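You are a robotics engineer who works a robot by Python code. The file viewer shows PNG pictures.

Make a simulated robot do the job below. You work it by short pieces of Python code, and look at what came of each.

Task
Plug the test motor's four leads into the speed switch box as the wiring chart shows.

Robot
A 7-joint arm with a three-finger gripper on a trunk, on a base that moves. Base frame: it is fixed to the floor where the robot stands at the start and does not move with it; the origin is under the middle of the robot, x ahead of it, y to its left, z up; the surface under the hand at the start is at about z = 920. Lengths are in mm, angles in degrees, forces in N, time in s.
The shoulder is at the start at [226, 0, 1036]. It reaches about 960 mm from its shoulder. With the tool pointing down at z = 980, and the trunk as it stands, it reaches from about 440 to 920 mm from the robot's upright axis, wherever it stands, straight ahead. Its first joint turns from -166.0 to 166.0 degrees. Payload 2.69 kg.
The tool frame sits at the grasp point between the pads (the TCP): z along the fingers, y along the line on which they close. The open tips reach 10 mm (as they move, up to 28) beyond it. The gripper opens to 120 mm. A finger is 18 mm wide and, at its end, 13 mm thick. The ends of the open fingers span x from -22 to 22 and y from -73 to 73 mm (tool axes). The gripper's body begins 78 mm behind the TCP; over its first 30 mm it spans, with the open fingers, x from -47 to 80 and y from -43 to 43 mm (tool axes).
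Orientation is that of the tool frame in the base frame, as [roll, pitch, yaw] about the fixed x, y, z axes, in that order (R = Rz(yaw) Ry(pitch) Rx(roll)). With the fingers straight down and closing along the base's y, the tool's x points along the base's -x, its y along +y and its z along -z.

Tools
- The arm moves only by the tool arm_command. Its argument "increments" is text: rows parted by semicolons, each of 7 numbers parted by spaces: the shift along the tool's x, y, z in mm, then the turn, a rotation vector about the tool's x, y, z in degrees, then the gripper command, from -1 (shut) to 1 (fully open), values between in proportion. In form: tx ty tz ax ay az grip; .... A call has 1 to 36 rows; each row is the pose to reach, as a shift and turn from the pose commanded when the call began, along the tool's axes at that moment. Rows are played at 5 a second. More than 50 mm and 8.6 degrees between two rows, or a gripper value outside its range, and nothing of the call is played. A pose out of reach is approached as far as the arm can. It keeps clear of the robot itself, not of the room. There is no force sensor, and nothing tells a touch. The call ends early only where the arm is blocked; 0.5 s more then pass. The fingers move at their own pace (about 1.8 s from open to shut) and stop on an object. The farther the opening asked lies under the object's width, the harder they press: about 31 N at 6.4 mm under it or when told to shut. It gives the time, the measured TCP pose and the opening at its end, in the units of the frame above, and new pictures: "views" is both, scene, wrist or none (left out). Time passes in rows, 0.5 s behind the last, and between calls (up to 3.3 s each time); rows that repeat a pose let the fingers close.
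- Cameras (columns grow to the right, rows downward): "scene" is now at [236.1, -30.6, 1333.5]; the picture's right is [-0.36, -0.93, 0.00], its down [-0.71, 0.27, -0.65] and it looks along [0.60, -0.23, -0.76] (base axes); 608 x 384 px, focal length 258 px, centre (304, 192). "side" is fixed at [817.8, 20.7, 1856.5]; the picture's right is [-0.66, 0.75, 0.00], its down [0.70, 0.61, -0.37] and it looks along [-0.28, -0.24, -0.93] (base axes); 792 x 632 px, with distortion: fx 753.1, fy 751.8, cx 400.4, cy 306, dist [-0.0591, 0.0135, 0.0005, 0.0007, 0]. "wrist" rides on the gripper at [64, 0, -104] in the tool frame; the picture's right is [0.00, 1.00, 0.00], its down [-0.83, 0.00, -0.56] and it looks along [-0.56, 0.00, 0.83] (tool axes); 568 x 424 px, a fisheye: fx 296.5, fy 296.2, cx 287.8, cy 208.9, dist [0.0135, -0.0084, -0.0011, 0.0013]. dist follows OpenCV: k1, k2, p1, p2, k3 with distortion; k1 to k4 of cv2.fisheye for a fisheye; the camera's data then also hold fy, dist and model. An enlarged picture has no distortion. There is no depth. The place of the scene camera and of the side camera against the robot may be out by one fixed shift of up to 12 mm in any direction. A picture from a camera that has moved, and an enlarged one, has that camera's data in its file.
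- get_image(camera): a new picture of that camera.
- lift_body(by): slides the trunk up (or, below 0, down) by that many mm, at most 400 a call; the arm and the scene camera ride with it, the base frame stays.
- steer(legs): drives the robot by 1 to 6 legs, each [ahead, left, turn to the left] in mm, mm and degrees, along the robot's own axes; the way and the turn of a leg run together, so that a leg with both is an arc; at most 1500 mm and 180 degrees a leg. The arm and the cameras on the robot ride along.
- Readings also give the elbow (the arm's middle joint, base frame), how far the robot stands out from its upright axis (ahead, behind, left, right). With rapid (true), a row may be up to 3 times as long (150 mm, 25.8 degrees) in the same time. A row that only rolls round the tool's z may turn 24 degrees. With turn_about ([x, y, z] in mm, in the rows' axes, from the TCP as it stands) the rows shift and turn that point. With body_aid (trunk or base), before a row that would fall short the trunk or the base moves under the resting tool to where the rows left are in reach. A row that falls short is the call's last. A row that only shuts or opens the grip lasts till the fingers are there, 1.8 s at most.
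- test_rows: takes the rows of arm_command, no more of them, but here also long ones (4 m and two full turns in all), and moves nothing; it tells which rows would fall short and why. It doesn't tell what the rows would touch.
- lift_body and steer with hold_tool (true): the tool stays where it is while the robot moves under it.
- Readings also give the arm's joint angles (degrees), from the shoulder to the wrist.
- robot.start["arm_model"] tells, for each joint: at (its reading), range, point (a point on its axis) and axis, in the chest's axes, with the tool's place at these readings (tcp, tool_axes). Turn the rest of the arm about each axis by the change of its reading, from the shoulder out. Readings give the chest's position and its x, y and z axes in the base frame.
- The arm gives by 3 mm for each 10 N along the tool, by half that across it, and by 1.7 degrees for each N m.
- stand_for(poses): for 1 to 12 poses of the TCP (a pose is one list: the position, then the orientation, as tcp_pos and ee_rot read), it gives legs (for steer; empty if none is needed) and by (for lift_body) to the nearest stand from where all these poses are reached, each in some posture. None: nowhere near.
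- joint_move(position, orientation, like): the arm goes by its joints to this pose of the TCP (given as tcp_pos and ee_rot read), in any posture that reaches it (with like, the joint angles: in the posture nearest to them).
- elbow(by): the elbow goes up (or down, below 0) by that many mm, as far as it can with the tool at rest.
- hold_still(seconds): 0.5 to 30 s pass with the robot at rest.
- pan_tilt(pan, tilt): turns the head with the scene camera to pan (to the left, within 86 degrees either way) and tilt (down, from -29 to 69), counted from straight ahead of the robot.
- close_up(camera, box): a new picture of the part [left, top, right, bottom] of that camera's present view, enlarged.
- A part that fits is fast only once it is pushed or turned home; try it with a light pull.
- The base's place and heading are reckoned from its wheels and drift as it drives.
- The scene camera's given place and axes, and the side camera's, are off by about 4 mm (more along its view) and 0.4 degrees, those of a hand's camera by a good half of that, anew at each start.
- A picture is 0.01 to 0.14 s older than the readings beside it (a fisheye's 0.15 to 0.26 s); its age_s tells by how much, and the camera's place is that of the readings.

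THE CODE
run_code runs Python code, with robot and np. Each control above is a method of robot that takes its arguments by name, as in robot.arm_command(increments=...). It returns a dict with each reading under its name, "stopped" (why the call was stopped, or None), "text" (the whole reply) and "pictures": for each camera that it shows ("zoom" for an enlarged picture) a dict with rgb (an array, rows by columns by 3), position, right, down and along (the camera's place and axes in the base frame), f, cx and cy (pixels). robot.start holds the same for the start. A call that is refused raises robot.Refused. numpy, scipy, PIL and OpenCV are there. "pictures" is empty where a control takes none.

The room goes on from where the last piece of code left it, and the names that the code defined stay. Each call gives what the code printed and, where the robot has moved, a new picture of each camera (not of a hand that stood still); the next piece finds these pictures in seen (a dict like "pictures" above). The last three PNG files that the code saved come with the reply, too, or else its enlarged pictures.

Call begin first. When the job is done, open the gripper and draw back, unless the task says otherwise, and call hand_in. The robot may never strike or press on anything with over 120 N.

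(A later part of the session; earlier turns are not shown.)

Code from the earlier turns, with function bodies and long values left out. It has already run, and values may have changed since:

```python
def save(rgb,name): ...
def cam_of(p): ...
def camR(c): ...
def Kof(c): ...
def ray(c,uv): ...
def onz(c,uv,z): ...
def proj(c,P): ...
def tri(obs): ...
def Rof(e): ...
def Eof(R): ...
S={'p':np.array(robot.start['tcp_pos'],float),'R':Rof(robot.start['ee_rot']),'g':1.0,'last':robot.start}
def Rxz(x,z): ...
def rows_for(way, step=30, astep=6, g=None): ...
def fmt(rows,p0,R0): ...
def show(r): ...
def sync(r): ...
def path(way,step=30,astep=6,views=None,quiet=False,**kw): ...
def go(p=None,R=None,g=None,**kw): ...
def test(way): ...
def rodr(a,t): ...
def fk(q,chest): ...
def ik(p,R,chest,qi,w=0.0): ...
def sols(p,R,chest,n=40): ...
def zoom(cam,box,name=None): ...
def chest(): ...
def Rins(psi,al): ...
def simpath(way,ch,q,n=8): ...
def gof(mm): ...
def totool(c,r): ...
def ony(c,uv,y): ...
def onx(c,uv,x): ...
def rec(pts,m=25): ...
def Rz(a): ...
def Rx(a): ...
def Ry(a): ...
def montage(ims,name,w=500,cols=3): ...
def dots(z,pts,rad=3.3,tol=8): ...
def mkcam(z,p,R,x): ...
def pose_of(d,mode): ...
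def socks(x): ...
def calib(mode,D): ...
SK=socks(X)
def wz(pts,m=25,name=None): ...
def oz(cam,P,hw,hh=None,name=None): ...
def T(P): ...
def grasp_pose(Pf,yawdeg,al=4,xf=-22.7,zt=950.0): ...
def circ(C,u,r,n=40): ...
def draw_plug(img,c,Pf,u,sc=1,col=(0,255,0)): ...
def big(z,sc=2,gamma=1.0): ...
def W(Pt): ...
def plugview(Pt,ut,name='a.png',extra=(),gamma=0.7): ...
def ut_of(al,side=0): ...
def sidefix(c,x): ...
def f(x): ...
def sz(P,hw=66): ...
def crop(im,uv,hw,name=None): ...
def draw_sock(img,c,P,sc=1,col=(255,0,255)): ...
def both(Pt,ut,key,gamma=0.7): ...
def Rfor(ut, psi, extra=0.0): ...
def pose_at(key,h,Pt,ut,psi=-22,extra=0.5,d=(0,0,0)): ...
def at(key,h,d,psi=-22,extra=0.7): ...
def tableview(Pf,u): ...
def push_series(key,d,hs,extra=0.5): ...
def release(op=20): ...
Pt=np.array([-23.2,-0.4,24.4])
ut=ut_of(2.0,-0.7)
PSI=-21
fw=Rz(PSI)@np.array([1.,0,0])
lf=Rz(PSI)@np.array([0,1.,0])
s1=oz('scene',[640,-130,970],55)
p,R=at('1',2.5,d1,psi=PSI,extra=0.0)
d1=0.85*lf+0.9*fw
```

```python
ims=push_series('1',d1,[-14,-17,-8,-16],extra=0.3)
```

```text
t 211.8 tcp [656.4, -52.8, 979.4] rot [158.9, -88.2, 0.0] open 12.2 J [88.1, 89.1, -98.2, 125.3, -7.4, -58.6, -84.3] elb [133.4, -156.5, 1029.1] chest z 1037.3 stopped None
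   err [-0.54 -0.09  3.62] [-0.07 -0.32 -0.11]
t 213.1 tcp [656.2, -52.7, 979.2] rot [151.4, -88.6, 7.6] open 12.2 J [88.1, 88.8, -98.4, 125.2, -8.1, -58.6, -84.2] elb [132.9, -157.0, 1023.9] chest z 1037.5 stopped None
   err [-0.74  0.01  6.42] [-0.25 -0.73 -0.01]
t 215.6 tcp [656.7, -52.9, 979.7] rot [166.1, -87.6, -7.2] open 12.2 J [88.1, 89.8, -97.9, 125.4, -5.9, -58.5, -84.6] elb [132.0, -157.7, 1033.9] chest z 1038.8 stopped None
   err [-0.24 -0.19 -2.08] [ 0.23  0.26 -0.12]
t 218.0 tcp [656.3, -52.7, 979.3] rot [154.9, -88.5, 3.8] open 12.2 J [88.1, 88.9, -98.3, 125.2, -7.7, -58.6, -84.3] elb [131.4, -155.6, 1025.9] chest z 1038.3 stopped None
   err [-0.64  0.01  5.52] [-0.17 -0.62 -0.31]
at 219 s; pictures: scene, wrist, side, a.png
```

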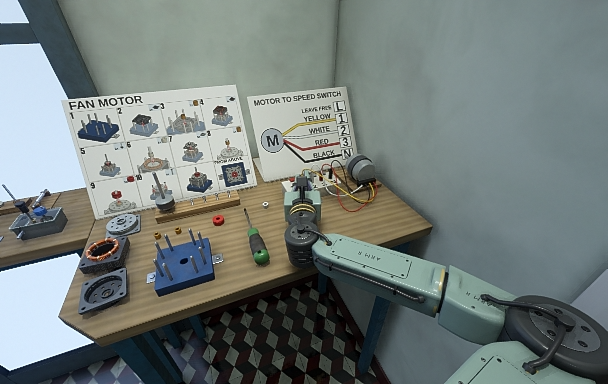

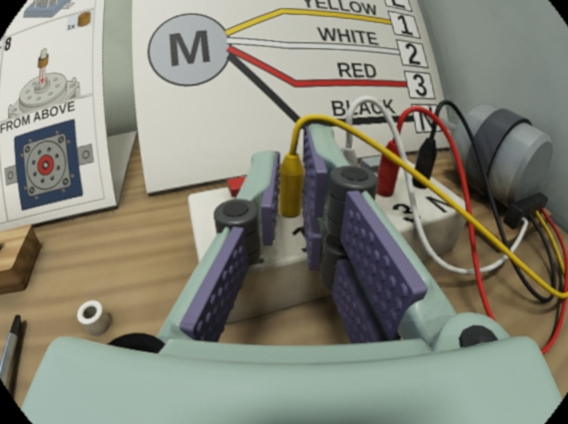

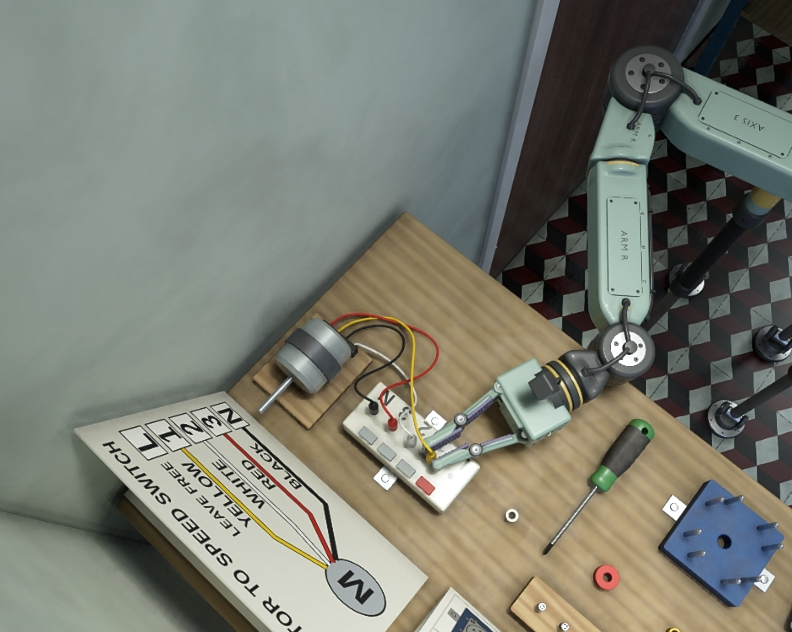

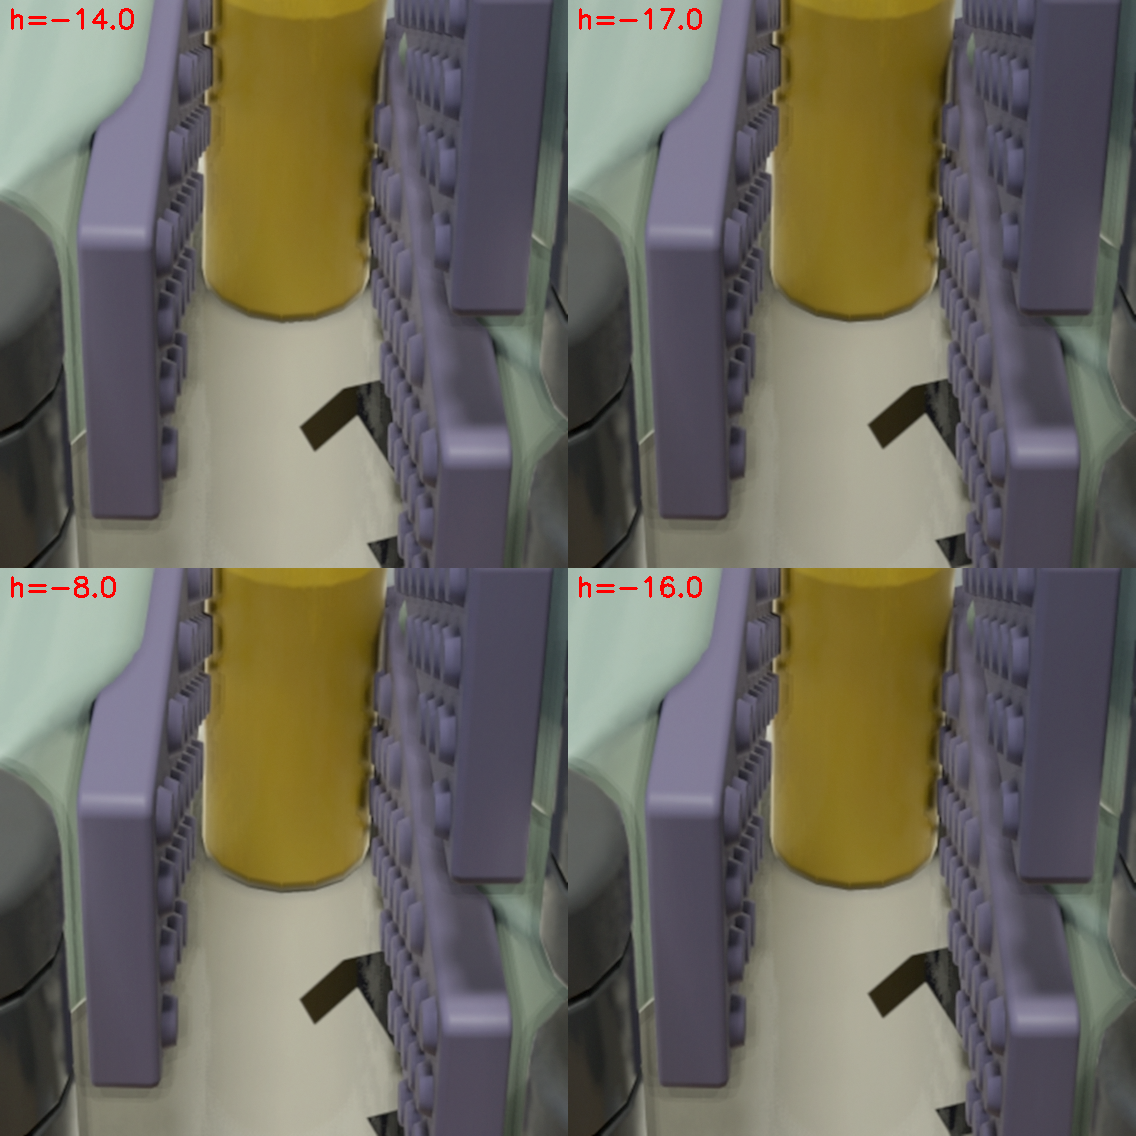

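```python
go(at('1',-10.5,d1,psi=PSI,extra=0.3)[0],step=1.5,quiet=True)
path([(None,None,gof(18.5)),(None,None,None),(None,None,None)],quiet=True)
p=S['p'].copy()
r=path([(p+[0,0,2]-2*fw,None,None),(p+[0,0,3]-15*fw+1*lf,None,None),(p+[0,0,5]-40*fw+6*lf,None,None),(p+[0,0,25]-65*fw+12*lf,None,None)],step=4)
robot.hold_still(seconds=0.5)
s=sz(SK['2']+[-25,0,10],90); save(s['rgb'],'b.png')
```

```text
t 225.2 tcp [600.6, -18.1, 1004.7] rot [164.3, -87.9, -5.4] open 18.8 J [92.9, 92.1, -95.5, 137.7, -2.7, -65.6, -85.8] elb [99.8, -158.2, 1049.1] chest z 1038.9 stopped None
   err [0.04 0.12 0.42] [ 0.13 -0.03 -0.11]
at 226 s; pictures: scene, wrist, side, b.png
```

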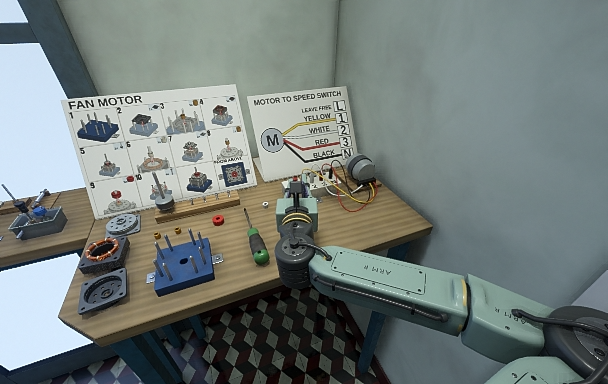

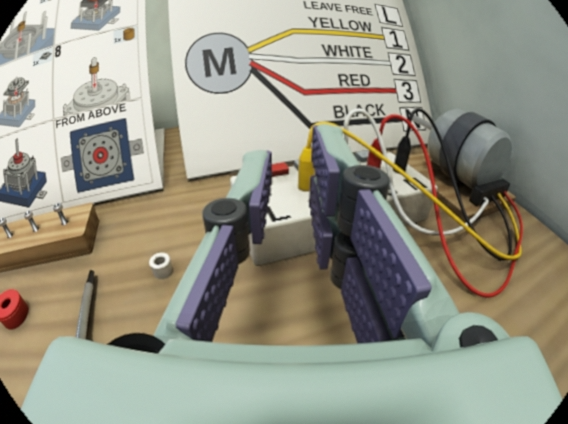

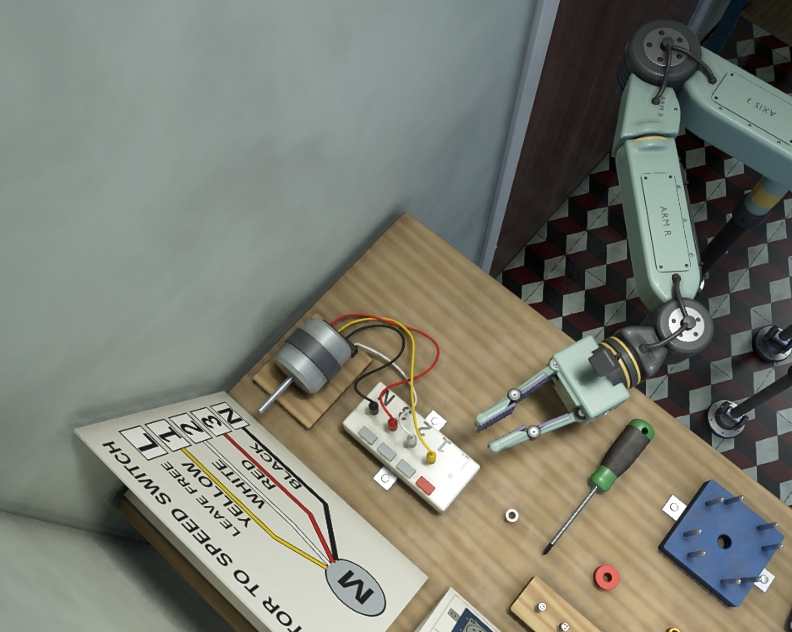

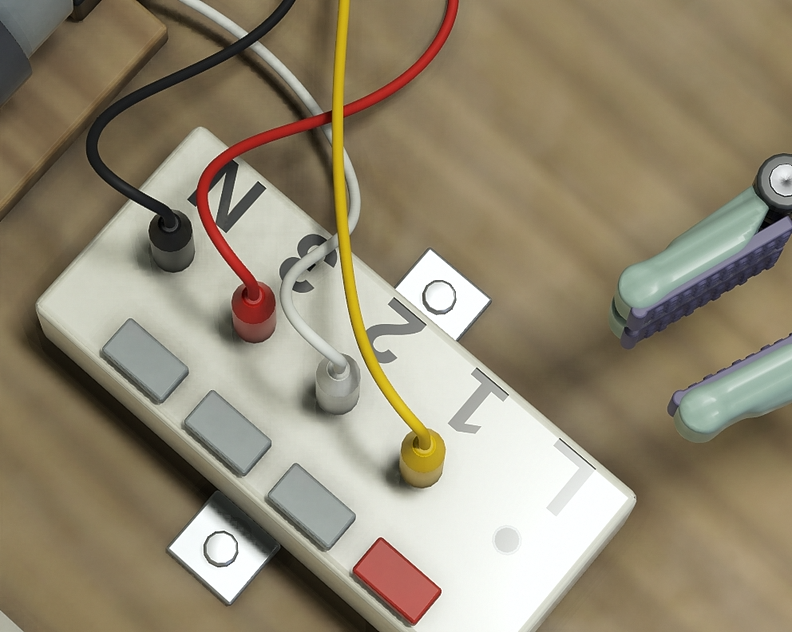

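```python
r=path([([585,-20,1040],None,None),([565,-50,1045],Rins(-22,8),None),(None,None,1.0)]+[(None,None,None)]*6,step=12,astep=4)
robot.hold_still(seconds=3)
z=wz([SK['N']+[0,0,45],SK['L']-[0,0,5],SK['N']-[25,15,0]],12); save(big(z,2,0.9),'a.png')
r=path([([540,10,1100],Rins(-35,35),None)],step=20,astep=5); robot.hold_still(seconds=2)
s1=oz('scene',[660,-130,970],55); save(big(s1,2,0.9),'b.png')
now=robot.get_image(camera='side')['pictures']['side']['rgb']
montage([robot.start['pictures']['side']['rgb'],now],'c.png',w=792,cols=2)
```

```text
t 229.9 tcp [565.4, -51.1, 1044.6] rot [178.9, -82.0, -20.9] open 119.3 J [102.9, 100.3, -85.9, 140.0, 15.9, -58.4, -88.8] elb [40.6, -149.3, 1103.5] chest z 1038.9 stopped None
   err [ 0.4 -1.1 -0.4] [-0.14  0.06  0.01]
t 234.6 tcp [540.0, 9.9, 1100.0] rot [179.9, -55.1, -34.7] open 119.3 J [87.2, 108.2, -61.6, 130.7, 67.7, -90.6, -99.5] elb [132.8, -134.8, 1165.4] chest z 1035.2 stopped None
   err [ 0.  -0.1  0. ] [-0.1  -0.05  0.22]
at 237 s; pictures: scene, wrist, side, a.png, b.png, c.png
```

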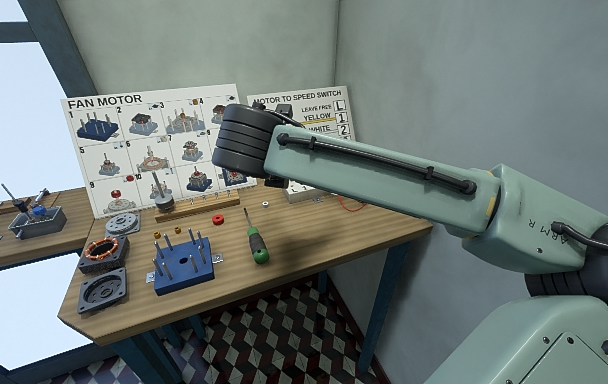

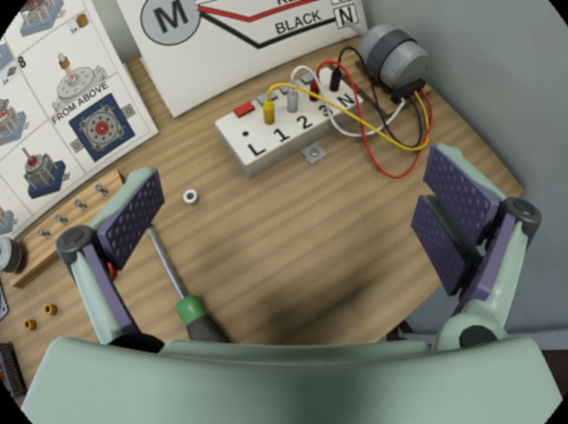

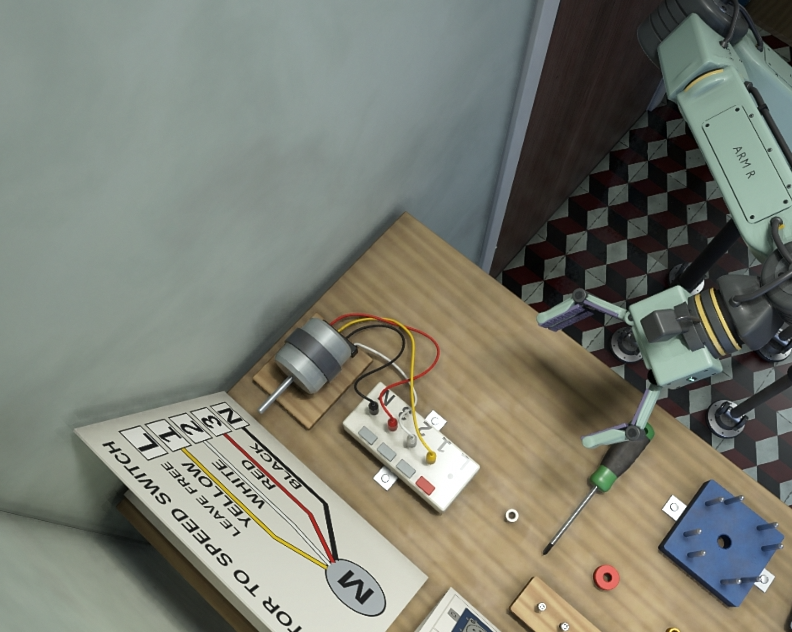

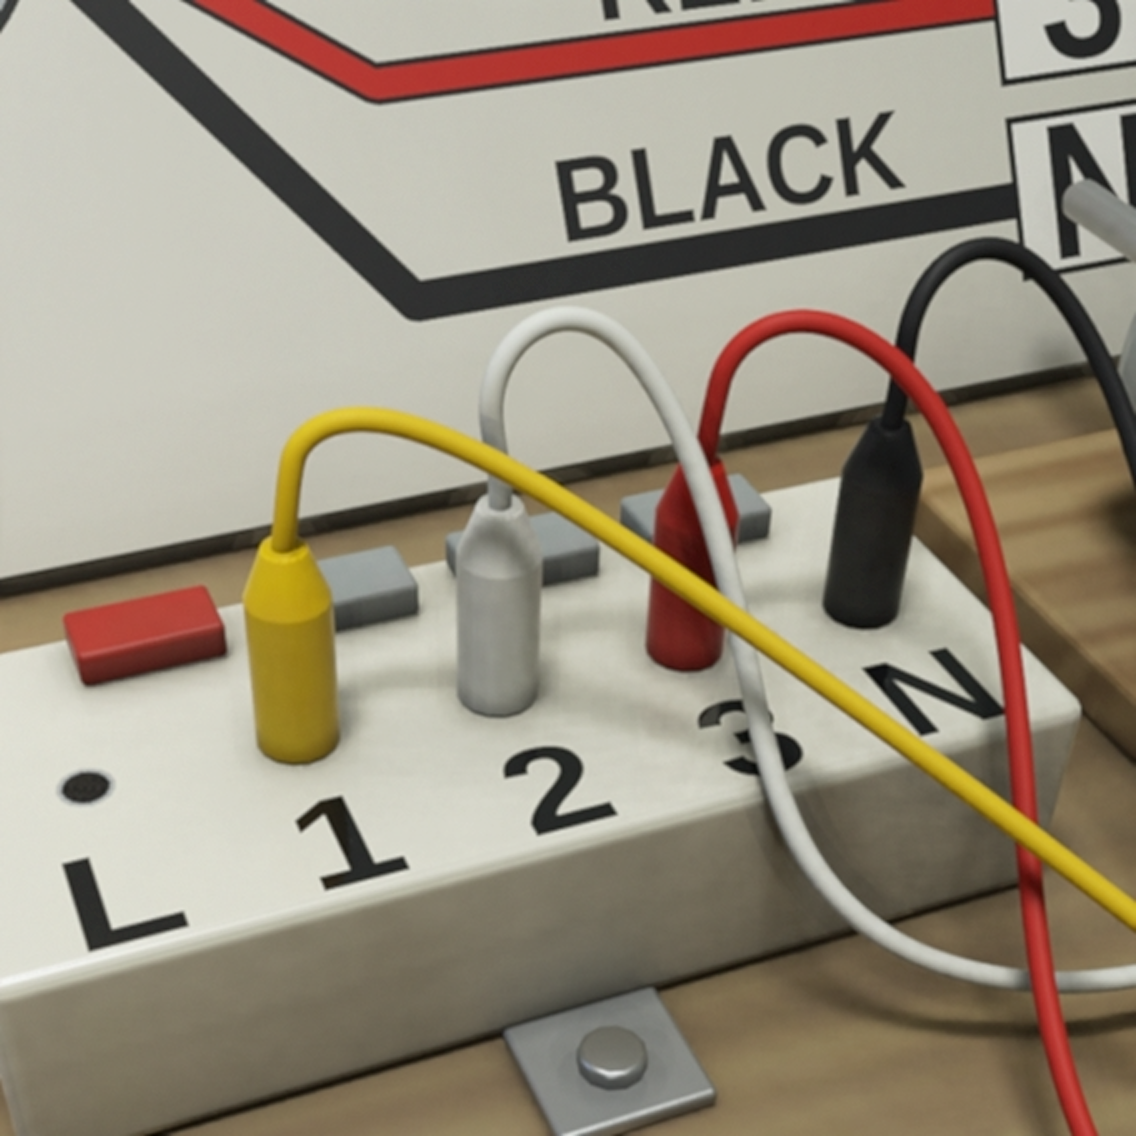

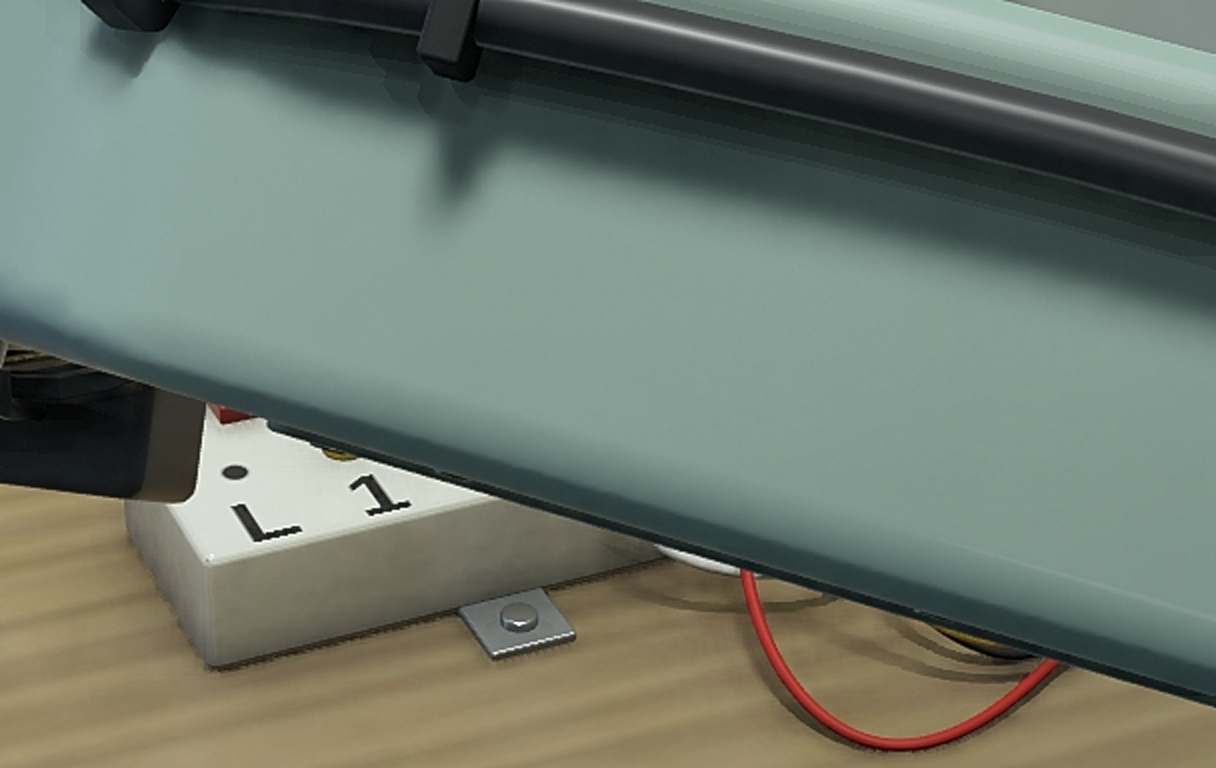

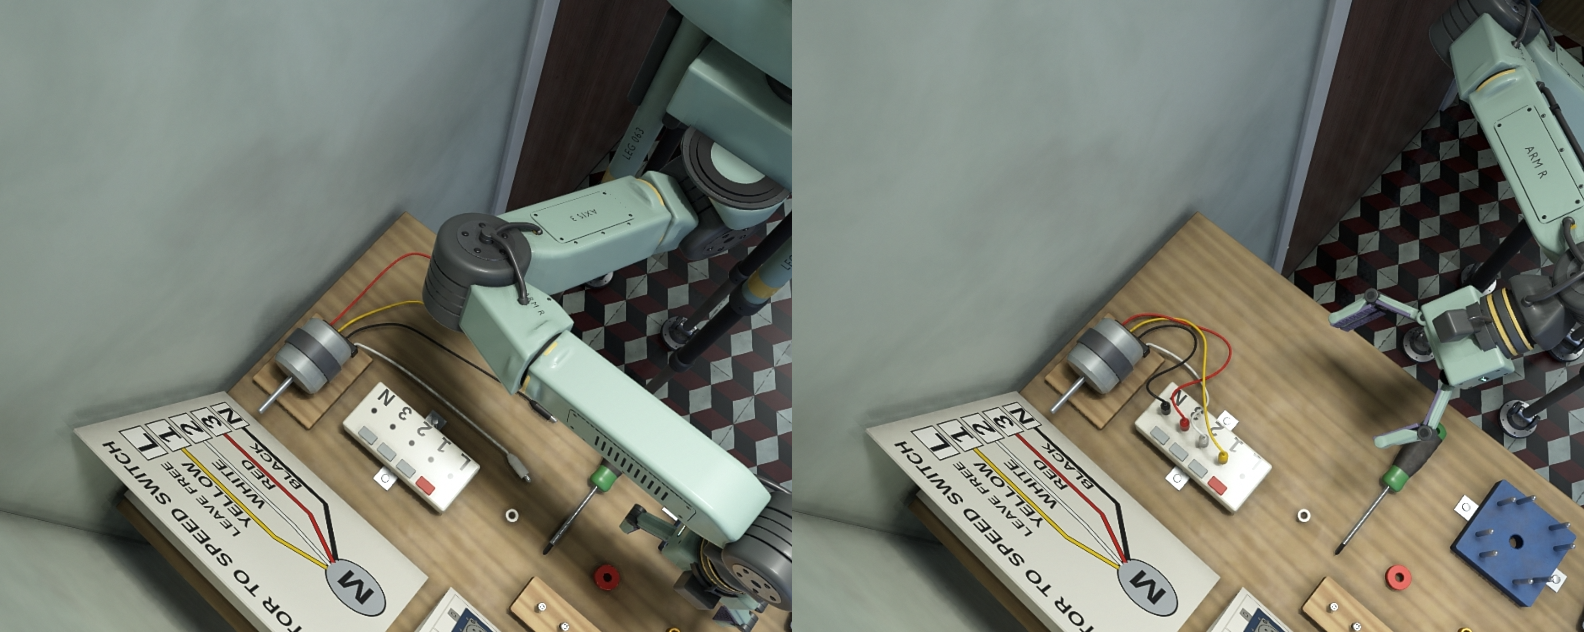

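Request:
hand_in()

```text
Handed in.
```

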